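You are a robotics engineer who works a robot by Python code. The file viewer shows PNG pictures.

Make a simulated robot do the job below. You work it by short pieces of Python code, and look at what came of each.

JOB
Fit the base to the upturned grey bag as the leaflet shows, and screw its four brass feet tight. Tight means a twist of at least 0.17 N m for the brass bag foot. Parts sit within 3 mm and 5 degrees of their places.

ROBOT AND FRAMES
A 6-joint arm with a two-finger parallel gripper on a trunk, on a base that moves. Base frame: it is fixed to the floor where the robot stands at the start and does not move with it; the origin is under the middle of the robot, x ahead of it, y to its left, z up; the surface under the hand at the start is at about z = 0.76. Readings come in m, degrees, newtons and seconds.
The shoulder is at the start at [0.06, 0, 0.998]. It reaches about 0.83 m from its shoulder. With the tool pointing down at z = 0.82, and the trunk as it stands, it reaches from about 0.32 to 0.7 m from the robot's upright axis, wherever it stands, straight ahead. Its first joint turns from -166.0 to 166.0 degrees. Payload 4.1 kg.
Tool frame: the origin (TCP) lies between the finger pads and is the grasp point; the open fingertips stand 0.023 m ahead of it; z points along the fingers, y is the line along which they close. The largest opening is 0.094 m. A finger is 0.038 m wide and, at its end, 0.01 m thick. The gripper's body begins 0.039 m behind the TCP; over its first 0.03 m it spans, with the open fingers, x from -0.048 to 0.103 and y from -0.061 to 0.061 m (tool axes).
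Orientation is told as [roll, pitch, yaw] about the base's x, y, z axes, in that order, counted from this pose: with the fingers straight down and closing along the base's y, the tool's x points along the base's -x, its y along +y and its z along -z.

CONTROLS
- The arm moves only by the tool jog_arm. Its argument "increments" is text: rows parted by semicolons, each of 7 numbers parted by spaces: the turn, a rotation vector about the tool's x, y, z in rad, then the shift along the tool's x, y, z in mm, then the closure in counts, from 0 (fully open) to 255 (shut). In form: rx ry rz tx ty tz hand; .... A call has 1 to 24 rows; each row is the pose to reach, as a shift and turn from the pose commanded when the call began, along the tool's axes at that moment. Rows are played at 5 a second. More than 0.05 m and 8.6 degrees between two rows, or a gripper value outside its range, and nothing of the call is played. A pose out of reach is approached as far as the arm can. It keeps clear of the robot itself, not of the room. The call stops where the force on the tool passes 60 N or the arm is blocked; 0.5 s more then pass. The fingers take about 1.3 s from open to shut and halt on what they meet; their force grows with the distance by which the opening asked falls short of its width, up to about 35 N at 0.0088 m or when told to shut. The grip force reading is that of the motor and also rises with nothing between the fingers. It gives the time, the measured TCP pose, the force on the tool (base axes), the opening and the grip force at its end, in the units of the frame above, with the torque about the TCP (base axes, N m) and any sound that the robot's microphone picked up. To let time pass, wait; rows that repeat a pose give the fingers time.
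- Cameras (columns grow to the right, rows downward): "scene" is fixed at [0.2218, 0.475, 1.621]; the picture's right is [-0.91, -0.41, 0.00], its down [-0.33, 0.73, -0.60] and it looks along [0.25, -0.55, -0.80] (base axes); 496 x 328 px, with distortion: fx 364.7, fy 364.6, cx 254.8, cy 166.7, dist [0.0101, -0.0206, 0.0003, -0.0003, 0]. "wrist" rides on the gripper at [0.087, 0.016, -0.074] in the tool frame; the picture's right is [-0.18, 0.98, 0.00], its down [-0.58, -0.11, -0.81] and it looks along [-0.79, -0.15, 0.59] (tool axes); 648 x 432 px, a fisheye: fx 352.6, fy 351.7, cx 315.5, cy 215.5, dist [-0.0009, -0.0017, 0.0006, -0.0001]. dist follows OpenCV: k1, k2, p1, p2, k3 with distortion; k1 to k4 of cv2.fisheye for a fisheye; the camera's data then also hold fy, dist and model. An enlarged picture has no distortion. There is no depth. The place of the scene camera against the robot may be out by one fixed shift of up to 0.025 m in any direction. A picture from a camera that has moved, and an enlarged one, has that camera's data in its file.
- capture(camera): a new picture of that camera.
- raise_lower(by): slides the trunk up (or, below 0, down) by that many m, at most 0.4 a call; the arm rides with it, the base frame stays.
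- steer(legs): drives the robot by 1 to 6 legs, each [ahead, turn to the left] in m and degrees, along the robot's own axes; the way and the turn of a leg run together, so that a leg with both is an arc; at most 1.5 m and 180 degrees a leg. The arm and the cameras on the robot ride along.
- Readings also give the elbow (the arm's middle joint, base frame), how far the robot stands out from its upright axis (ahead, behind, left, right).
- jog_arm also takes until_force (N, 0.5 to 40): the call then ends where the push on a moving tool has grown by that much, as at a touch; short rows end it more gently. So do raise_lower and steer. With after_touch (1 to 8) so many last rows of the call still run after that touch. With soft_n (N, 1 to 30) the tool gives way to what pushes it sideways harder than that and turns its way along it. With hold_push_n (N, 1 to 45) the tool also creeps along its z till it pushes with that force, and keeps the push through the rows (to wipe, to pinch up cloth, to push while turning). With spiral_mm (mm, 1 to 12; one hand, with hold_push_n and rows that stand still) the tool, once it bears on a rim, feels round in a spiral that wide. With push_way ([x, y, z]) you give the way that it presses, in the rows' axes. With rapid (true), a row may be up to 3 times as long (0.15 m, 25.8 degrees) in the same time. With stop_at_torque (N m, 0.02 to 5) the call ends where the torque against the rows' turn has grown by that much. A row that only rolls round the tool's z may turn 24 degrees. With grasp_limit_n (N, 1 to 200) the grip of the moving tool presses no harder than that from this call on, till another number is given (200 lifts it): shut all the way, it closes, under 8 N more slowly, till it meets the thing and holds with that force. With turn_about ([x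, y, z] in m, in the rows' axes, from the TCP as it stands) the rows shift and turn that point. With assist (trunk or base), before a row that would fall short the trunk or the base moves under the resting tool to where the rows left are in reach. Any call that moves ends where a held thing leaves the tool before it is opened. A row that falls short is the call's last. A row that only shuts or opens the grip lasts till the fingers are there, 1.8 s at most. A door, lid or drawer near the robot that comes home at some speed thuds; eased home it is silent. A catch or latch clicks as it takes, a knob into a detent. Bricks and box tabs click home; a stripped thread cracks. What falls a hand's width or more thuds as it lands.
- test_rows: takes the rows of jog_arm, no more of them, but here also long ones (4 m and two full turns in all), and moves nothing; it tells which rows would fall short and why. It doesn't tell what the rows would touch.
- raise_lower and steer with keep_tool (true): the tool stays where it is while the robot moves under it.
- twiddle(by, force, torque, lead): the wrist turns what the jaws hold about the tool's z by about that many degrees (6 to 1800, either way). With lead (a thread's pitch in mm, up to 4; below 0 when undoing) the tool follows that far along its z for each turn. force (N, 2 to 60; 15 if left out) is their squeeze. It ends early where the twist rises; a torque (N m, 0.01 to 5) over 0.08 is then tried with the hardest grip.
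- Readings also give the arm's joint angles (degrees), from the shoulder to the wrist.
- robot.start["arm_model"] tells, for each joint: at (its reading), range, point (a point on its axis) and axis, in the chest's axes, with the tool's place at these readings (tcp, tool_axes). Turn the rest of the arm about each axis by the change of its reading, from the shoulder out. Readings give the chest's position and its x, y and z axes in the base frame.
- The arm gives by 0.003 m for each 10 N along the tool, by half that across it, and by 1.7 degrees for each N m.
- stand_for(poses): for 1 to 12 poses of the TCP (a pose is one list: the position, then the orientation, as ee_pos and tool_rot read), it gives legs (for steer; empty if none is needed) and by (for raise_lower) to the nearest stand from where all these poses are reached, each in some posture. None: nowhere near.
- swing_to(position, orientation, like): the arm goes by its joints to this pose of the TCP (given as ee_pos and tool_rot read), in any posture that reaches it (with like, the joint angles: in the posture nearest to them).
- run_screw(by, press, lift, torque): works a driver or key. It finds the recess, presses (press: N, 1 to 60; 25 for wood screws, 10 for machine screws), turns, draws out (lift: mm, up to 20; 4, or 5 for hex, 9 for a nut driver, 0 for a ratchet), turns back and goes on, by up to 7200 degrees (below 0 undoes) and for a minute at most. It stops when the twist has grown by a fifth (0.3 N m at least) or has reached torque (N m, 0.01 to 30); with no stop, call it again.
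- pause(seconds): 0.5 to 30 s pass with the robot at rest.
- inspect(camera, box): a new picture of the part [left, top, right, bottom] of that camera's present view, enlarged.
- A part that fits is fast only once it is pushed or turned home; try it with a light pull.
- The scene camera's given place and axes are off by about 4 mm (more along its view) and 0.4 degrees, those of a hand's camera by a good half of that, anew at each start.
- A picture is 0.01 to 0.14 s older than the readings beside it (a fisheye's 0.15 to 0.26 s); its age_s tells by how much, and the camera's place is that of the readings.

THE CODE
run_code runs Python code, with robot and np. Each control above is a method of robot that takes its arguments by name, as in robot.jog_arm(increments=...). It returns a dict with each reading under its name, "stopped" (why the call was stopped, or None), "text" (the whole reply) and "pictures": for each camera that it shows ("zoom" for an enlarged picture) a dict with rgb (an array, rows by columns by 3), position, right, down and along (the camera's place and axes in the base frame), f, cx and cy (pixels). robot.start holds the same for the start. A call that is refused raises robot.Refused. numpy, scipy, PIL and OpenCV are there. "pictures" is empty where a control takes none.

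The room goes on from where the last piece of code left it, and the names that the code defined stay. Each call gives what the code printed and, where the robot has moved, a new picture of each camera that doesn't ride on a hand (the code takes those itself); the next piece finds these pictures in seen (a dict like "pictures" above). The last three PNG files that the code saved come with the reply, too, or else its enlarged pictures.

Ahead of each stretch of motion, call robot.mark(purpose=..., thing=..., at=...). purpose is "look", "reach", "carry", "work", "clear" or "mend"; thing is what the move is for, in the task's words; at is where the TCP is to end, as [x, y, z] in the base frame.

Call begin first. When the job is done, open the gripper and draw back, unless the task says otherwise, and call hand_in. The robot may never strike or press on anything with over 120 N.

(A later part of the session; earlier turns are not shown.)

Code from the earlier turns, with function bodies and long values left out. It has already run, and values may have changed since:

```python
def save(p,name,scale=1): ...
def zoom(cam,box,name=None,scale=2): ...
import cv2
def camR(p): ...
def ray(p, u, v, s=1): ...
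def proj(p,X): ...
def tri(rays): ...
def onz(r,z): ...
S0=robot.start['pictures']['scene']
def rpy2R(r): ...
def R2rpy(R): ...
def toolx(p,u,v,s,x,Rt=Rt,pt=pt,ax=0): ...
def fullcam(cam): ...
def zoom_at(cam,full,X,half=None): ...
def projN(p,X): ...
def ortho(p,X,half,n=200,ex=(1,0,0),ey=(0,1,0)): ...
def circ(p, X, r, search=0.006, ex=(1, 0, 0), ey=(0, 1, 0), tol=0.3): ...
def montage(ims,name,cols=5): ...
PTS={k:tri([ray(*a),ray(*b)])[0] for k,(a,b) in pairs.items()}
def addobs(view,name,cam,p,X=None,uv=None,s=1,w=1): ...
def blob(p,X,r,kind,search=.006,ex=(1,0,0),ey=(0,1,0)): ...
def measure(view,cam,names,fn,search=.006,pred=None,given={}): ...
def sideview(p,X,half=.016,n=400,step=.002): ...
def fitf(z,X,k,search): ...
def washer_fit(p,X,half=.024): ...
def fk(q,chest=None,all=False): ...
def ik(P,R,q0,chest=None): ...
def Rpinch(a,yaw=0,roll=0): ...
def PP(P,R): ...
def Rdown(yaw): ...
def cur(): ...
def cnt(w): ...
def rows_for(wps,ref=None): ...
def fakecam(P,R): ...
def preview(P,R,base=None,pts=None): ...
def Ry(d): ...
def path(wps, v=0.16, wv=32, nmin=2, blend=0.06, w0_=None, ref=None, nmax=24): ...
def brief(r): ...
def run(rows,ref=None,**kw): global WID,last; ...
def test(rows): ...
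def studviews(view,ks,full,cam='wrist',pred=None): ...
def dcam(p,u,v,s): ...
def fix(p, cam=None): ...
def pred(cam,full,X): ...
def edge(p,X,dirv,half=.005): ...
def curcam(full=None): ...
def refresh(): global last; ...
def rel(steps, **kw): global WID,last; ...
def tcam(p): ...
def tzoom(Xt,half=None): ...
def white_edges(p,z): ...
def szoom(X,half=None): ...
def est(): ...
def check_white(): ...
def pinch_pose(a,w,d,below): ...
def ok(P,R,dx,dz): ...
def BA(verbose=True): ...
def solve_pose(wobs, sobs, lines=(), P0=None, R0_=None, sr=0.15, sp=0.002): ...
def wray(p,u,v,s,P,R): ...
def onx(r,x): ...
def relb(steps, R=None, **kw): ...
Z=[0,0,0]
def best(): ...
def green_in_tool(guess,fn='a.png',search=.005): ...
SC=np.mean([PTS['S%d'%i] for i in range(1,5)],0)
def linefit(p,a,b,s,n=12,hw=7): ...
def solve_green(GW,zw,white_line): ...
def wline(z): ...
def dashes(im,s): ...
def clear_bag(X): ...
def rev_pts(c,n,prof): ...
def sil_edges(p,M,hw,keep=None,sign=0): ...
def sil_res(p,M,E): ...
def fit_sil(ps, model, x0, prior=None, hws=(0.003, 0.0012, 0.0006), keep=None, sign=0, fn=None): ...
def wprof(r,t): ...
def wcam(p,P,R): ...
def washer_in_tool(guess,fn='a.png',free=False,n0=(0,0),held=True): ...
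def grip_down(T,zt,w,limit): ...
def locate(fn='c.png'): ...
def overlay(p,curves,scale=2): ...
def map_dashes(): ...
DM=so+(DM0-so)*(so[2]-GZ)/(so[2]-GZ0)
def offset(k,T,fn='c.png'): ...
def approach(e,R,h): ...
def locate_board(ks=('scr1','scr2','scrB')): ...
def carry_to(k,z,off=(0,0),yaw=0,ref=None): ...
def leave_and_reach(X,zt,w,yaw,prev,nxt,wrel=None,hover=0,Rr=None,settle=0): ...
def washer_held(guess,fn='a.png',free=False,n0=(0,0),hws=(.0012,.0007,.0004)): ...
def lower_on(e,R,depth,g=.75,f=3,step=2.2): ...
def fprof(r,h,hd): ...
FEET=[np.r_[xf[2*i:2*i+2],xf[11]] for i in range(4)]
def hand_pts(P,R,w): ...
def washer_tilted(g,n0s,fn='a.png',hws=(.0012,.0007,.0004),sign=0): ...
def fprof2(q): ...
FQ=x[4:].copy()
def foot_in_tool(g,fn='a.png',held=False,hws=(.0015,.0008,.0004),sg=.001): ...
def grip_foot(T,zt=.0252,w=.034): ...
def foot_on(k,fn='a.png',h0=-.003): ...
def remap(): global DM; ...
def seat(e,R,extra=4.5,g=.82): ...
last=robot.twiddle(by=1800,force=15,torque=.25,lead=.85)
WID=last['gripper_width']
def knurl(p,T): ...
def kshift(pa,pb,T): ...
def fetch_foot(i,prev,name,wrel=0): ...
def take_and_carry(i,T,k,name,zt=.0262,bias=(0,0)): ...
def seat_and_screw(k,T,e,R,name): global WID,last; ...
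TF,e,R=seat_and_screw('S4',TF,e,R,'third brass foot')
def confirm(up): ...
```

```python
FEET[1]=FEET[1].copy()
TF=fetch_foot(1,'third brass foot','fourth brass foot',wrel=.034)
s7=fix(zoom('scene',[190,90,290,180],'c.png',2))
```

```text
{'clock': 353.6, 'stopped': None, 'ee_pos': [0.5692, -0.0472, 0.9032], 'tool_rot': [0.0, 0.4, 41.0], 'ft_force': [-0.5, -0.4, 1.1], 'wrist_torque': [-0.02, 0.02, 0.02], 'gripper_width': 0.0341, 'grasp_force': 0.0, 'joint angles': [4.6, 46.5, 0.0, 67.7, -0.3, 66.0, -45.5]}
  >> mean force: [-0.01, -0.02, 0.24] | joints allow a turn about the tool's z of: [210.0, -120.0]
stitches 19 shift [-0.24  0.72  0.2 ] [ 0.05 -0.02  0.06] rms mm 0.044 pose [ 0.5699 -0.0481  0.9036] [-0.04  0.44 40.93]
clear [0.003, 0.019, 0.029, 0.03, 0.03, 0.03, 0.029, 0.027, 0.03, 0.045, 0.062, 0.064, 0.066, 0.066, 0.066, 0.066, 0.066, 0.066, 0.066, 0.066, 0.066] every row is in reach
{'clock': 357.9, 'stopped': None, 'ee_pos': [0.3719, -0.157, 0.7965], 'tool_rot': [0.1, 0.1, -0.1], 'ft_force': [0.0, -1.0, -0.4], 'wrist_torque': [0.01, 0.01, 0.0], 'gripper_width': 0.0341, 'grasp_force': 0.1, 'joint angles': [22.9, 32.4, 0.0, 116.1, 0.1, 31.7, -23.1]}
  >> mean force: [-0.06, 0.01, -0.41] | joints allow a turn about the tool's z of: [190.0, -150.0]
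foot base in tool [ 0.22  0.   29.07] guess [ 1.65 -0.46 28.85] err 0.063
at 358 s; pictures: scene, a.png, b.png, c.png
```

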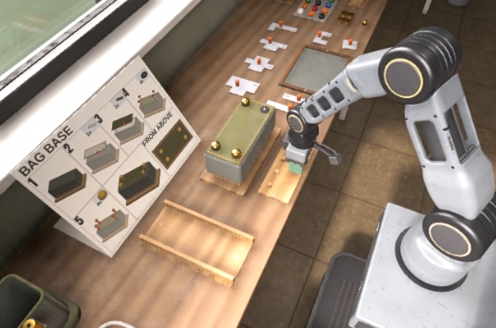

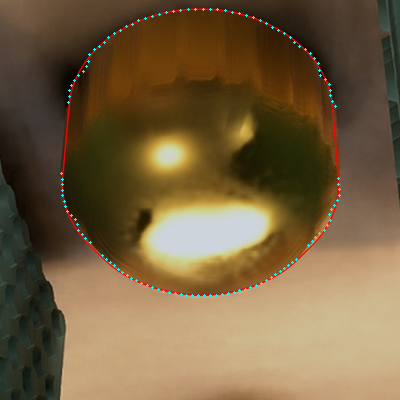

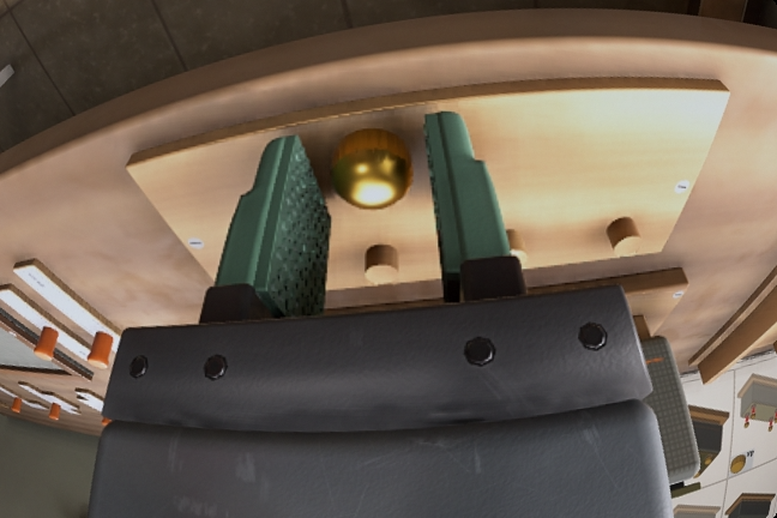

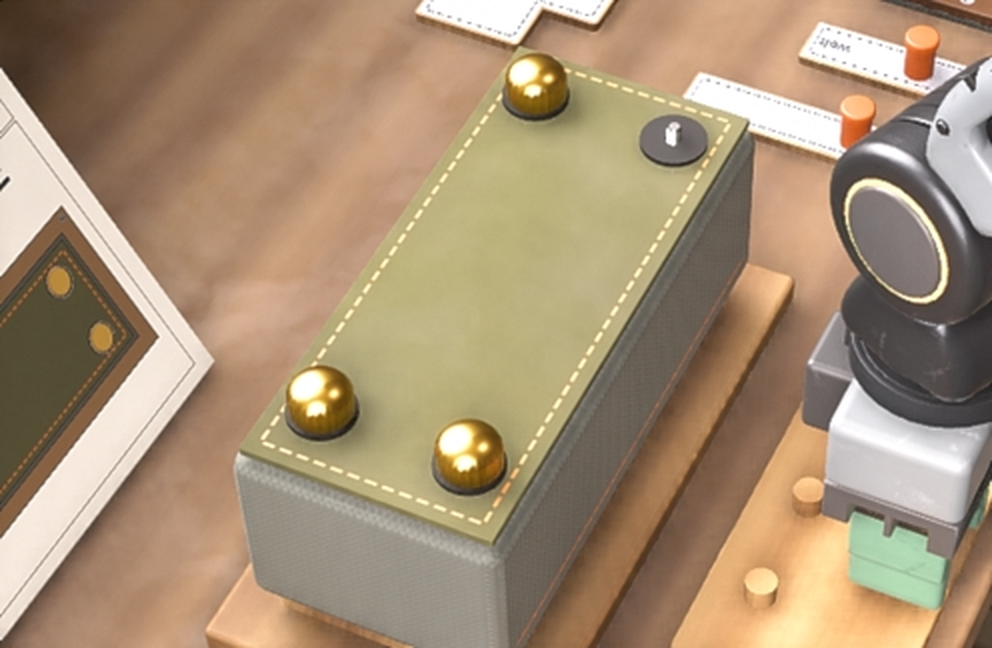

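```python
TF,e,R=take_and_carry(1,TF,'S2','fourth brass foot',zt=.0268)
```

```text
base shift 77 [0.   0.01] 0.001
{'clock': 359.6, 'stopped': None, 'ee_pos': [0.3705, -0.1594, 0.7943], 'tool_rot': [0.1, 0.1, -0.1], 'ft_force': [0.6, -0.1, 1.1], 'wrist_torque': [-0.01, -0.03, 0.01], 'gripper_width': 0.0232, 'grasp_force': 12.6, 'joint angles': [23.0, 32.6, 0.0, 116.3, 0.1, 31.4, -23.2]}
  >> joints allow a turn about the tool's z of: [190.0, -150.0]
foot base in tool [-0.71 -0.14 26.93] guess [ 0.   0.  26.8] err 0.052
clear [0.066, 0.062, 0.049, 0.039, 0.045, 0.031, 0.025, 0.028, 0.027, 0.018, 0.011, 0.008, 0.008, 0.008] every row is in reach
{'clock': 362.5, 'stopped': None, 'ee_pos': [0.5098, -0.2287, 0.918], 'tool_rot': [-0.2, -0.5, 0.0], 'ft_force': [0.7, -1.0, -0.3], 'wrist_torque': [0.01, -0.01, -0.02], 'gripper_width': 0.0232, 'grasp_force': 12.7, 'joint angles': [24.1, 42.4, 0.0, 72.4, 0.1, 64.8, -24.2]}
  >> mean force: [-0.14, 0.2, -0.45] | joints allow a turn about the tool's z of: [190.0, -140.0]
foot base in tool [-0.77 -0.04 26.93] guess [-0.71 -0.14 26.93] err 0.059
stitches 25 shift [-0.34  0.81 -0.52] [ 0.03 -0.02 -0.02] rms mm 0.075 pose [ 0.5094 -0.2288  0.9177] [-0.13 -0.4   0.03]
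part - stud top [ 0.91 -0.74  5.9 ]
at 363 s; pictures: scene, a.png, c.png
```

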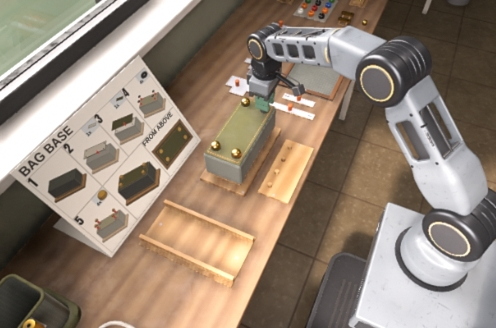

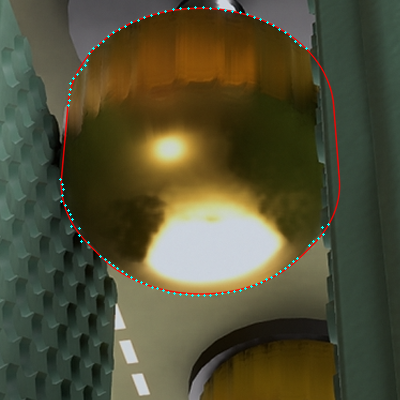

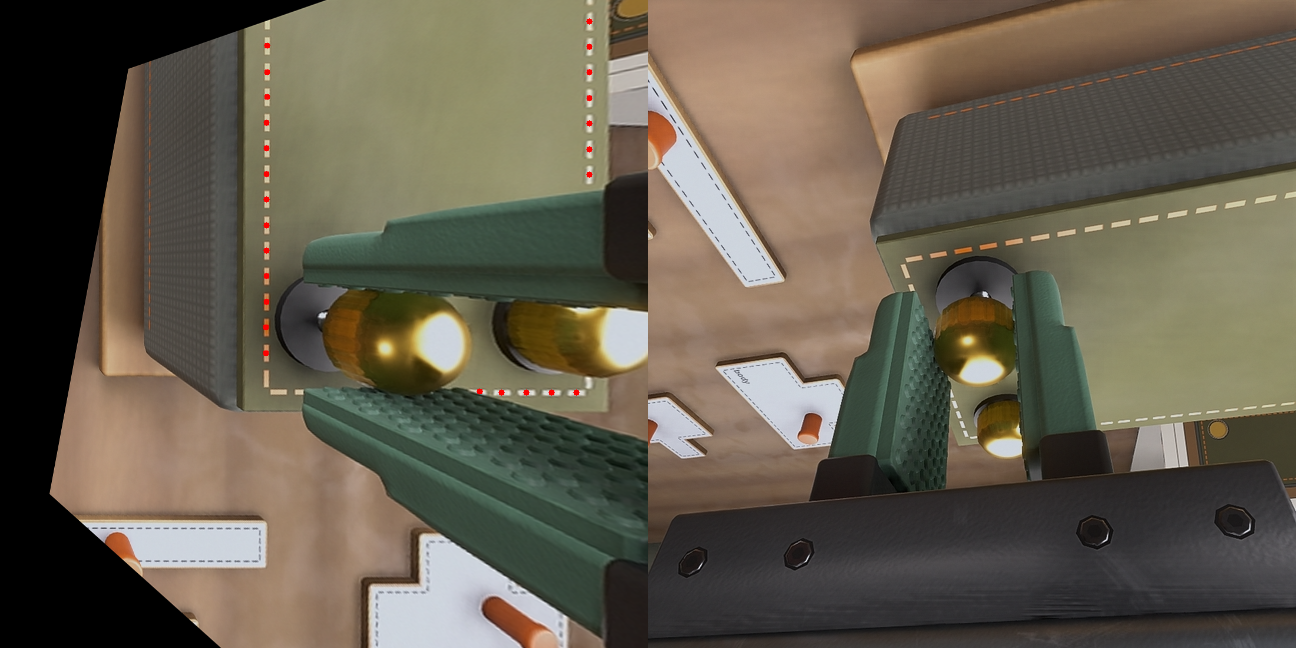

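```python
TF,e,R=seat_and_screw('S2',TF,e,R,'fourth brass foot')
```

```text
{'clock': 364.5, 'stopped': "stopped in row 8: the force on the tool changed by as much as was asked; the commanded pose now lies on the row's line, as far along as the tool got", 'ee_pos': [0.51, -0.2289, 0.9092], 'tool_rot': [-0.1, -0.3, 0.0], 'ft_force': [0.3, -1.1, 0.6], 'wrist_torque': [-0.03, 0.03, 0.0], 'gripper_width': 0.0232, 'grasp_force': 12.4, 'joint angles': [24.0, 42.9, 0.0, 73.1, 0.1, 63.8, -24.2]}
  >> joints allow a turn about the tool's z of: [190.0, -140.0] | stopped in row 8: the force on the tool changed by as much as was asked; the commanded pose now lies on the row's line, as far along as the tool got
foot base in tool [-0.69 -0.08 27.18] guess [-0.77 -0.04 26.93] err 0.058
stitches 23 shift [-0.93  0.45  0.4 ] [-0.07 -0.02 -0.01] rms mm 0.043 pose [ 0.5088 -0.2281  0.9098] [-0.11 -0.35  0.03]
part - stud top [ 0.25 -0.09 -2.24]
{'clock': 434.9, 'stopped': 'the twist at the wrist rose to the torque asked for', 'ee_pos': [0.5098, -0.2283, 0.9038], 'tool_rot': [-0.1, -0.3, -13.7], 'ft_force': [0.0, 0.5, 0.0], 'wrist_torque': [-0.01, -0.03, -0.01], 'gripper_width': 0.037, 'grasp_force': 0.0, 'joint angles': [24.0, 43.4, 0.0, 73.3, -0.1, 63.0, -10.4]}
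  >> mean force: [0.07, 0.13, -0.02] | fingers rolled: 1452.0 | strokes: 12 | stopped: the twist at the wrist rose to the torque asked for
stitches 31 shift [-0.66 -0.51  0.01] [-0.05 -0.02 -0.19] rms mm 0.039 pose [ 0.5091 -0.2281  0.9034] [ -0.16  -0.3  -13.7 ]
foot base - stud top [ 0.02 -0.1  -6.03] err 0.054 in tool [-0.24 -0.02 24.6 ]
at 435 s; pictures: scene, a.png, b.png
```

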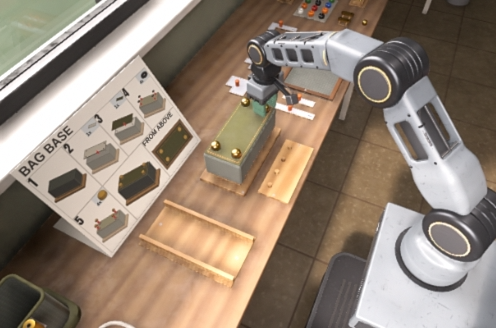

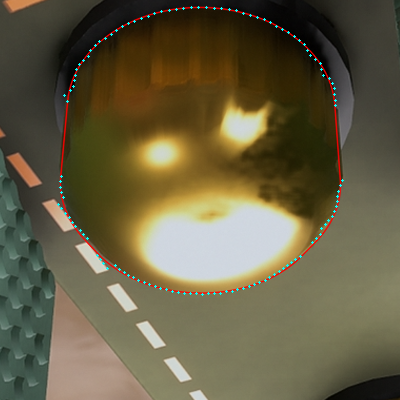

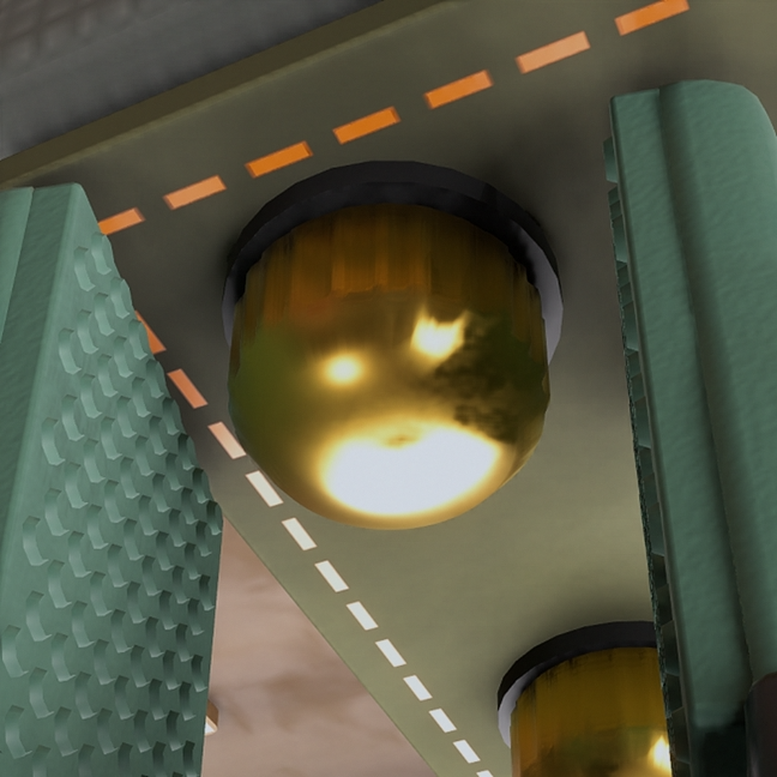

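```python
rel([(Z,Z,0)],grasp_limit_n=200)
T,p=foot_in_tool(np.array([0,0,.0247]),held=True,fn=None,sg=.002); pa=tzoom([0,0,.018],60); _,Ra=locate(None)
rel([([0,0,a],Z,0) for a in (1,2,3,4,5,6)],stop_at_torque=.27)
pb=tzoom([0,0,.018],60); _,Rb=locate(None); print('hand turned',R2rpy(Ra)[2]-R2rpy(Rb)[2],'foot against hand',kshift(pa,pb,T))
```

```text
{'clock': 435.9, 'stopped': None, 'ee_pos': [0.5098, -0.2283, 0.9037], 'tool_rot': [-0.1, -0.3, -13.7], 'ft_force': [1.2, -0.6, 0.2], 'wrist_torque': [0.03, -0.03, -0.01], 'gripper_width': 0.0218, 'grasp_force': 35.4, 'joint angles': [24.0, 43.4, 0.0, 73.3, -0.1, 63.0, -10.5]}
  >> mean force: [-0.07, -0.32, 0.22] | joints allow a turn about the tool's z of: [180.0, -160.0]
foot base in tool [-0.46 -0.02 24.63] guess [ 0.   0.  24.7] err 0.056
stitches 28 shift [-0.68 -0.54  0.03] [-0.07 -0.01 -0.09] rms mm 0.034 pose [ 0.5091 -0.2281  0.9034] [ -0.17  -0.28 -13.57]
{'clock': 438.4, 'stopped': 'stopped in row 6: the torque grew by the amount asked; the commanded pose is now the measured one', 'ee_pos': [0.5099, -0.2283, 0.9037], 'tool_rot': [-0.2, -0.2, -18.5], 'ft_force': [-0.4, -0.6, 1.0], 'wrist_torque': [0.05, 0.01, 0.05], 'gripper_width': 0.0218, 'grasp_force': 34.9, 'joint angles': [24.0, 43.5, 0.0, 73.2, -0.1, 63.1, -5.7]}
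  >> joints allow a turn about the tool's z of: [170.0, -160.0] | stopped in row 6: the torque grew by the amount asked; the commanded pose is now the measured one
stitches 29 shift [-1.14  0.78 -0.78] [-0.14 -0.05  0.03] rms mm 0.046 pose [ 0.5092 -0.2281  0.9033] [ -0.14  -0.26 -18.36]
hand turned 4.789114788562777 foot against hand [np.float64(-1.5), np.float64(-1.5), np.float64(-1.7)]
at 438 s; pictures: scene, a.png
```

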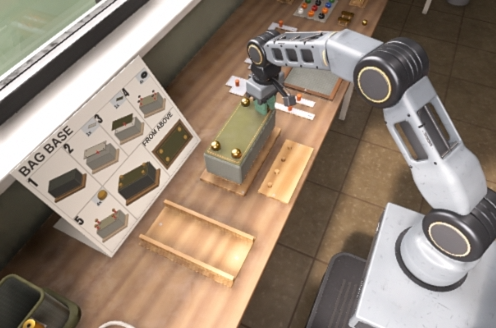

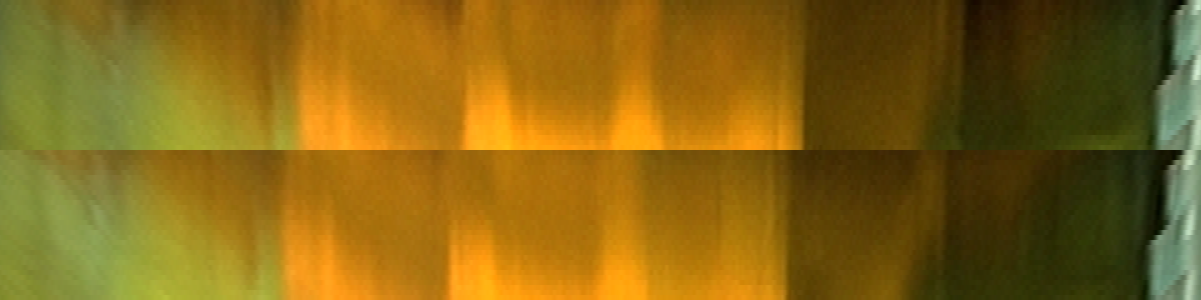

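```python
robot.mark(purpose='clear',thing='fourth brass foot',at=[.42,-.2,1.02])
rel([(Z,Z,.036)])
P,R=cur(); rows=path([([P[0],P[1],.95],R,.045),([.42,-.2,1.02],Rdown(0),.094)]); run(rows)
sf=fix(zoom('scene',[190,90,290,180],'a.png',2.4)); zoom('wrist',[200,20,520,280],'b.png',1.7)
ks=['S1','S2','S3','S4']; ps=[szoom(PTS[k],20) for k in ks]
x,e=fit_sil(ps,lambda x:[rev_pts(PTS[k]+[0,0,x[i]],[0,0,1],fprof2(FQ)) for i,k in enumerate(ks)],[-.006]*4,hws=(.001,.0006)); print('feet below stud tops',1000*x,e)
remap(); ctr=np.array([(np.median(DM[DM[:,0]<.4955,0])+np.median(DM[DM[:,0]>.582,0]))/2,(np.median(DM[DM[:,1]<-.2465,1])+np.median(DM[DM[:,1]>-.029,1]))/2]); print('base centre off',1000*(ctr-SC[:2]))
montage([cv2.resize(S0['rgb'],None,fx=1.4,fy=1.4),cv2.resize(fullcam('scene')['rgb'],None,fx=1.4,fy=1.4)],'c.png')
```

```text
{'clock': 439.2, 'stopped': None, 'ee_pos': [0.5099, -0.2283, 0.9036], 'tool_rot': [-0.2, -0.2, -18.5], 'ft_force': [-0.3, 0.1, -0.9], 'wrist_torque': [0.03, -0.02, -0.03], 'gripper_width': 0.0359, 'grasp_force': 0.1, 'joint angles': [24.0, 43.5, 0.0, 73.2, -0.1, 63.1, -5.7]}
  >> mean force: [-0.19, -0.04, -0.11] | joints allow a turn about the tool's z of: [170.0, -160.0]
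{'clock': 441.2, 'stopped': None, 'ee_pos': [0.4194, -0.2014, 1.0193], 'tool_rot': [0.1, -0.1, 0.5], 'ft_force': [0.0, -0.3, -0.9], 'wrist_torque': [-0.01, -0.01, -0.03], 'gripper_width': 0.0935, 'grasp_force': 0.1, 'joint angles': [25.5, 19.2, 0.0, 91.2, 0.2, 69.5, -26.1]}
  >> joints allow a turn about the tool's z of: [190.0, -140.0]
feet below stud tops [-6.4693 -6.385  -6.5183 -6.5575] 0.13201685941142002
base shift 74 [-0.  0.] -0.003
base centre off [-1.0568  0.7296]
at 441 s; pictures: scene, a.png, b.png, c.png
```

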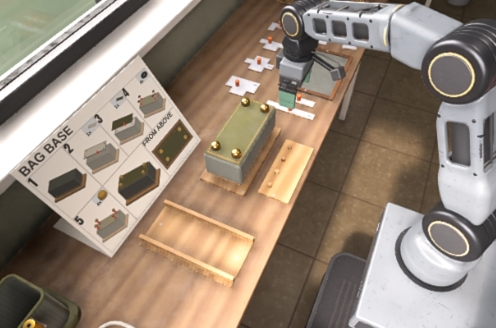

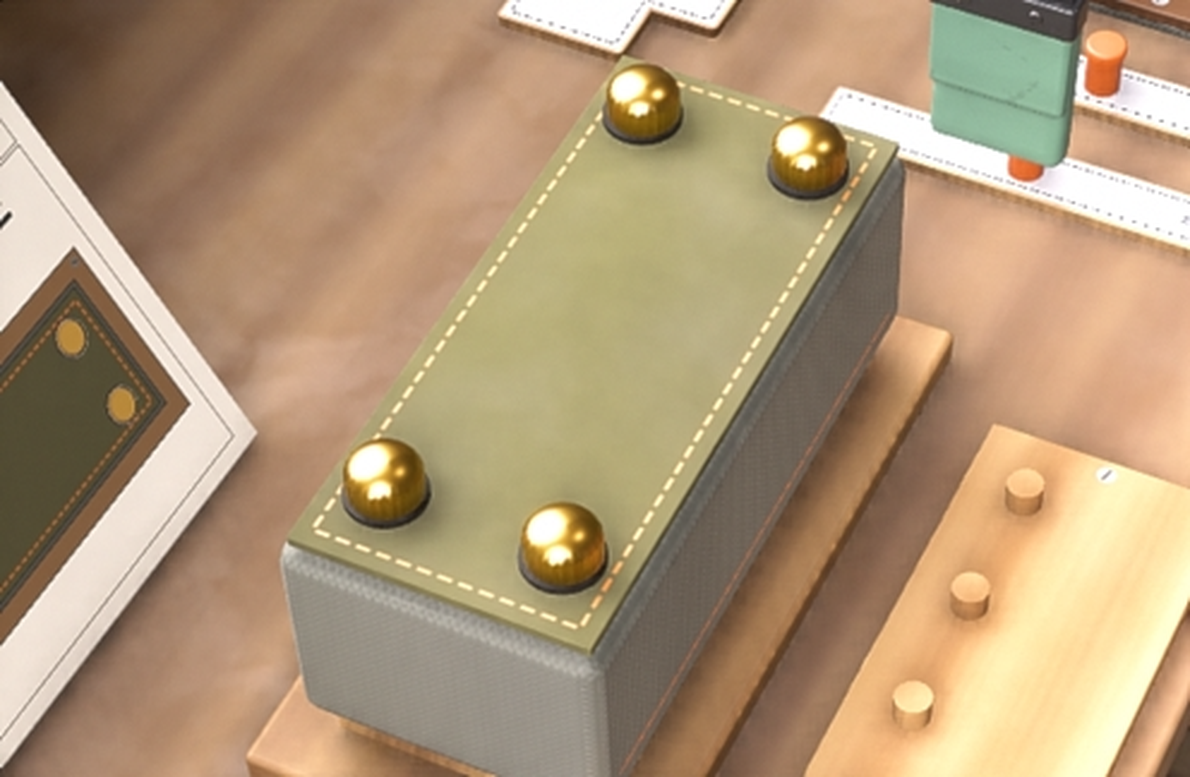

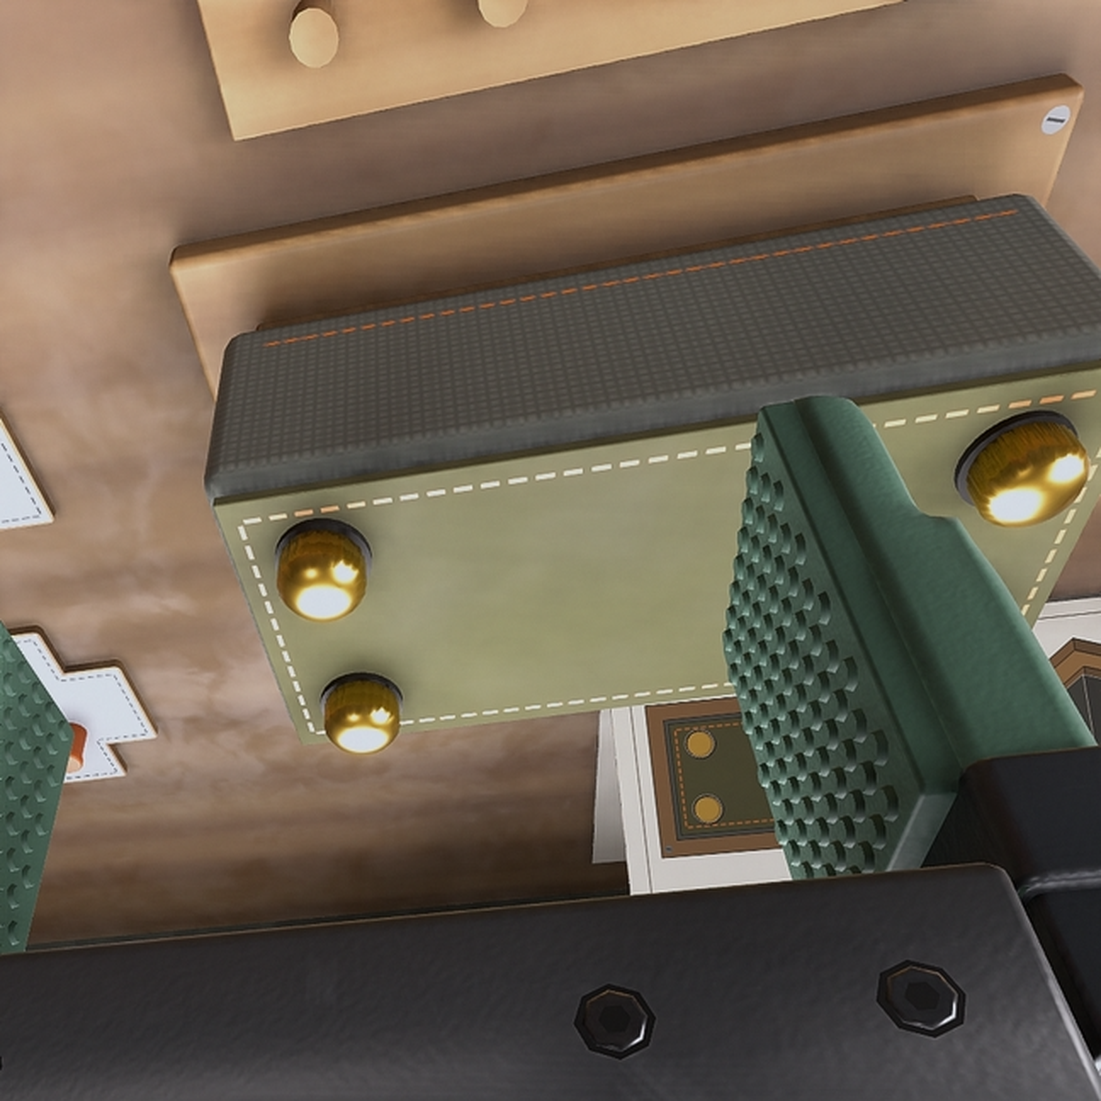

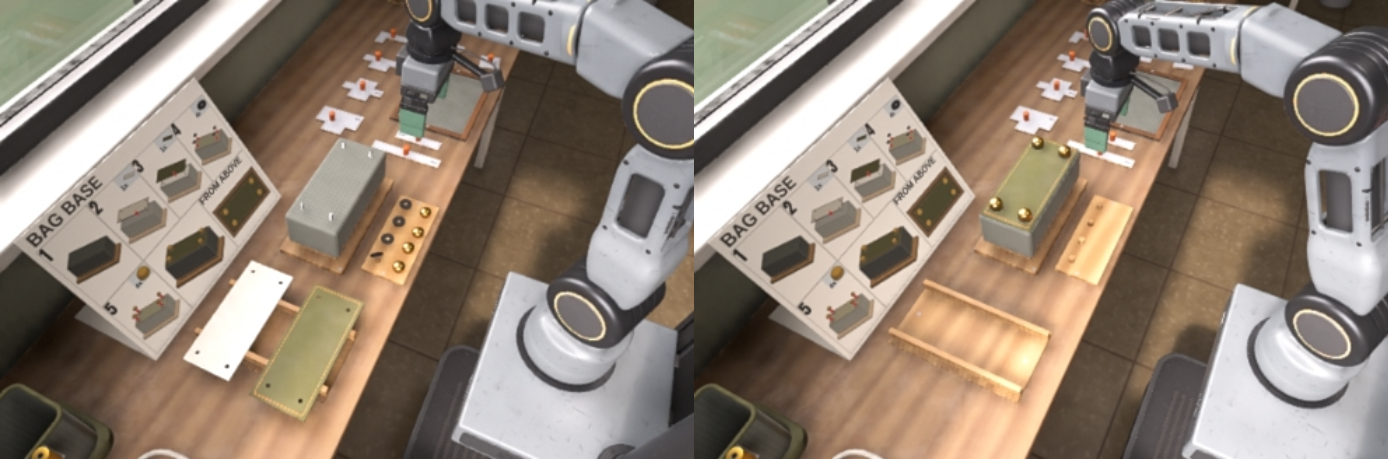

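Request:
hand_in()

```text
Handed in.
```

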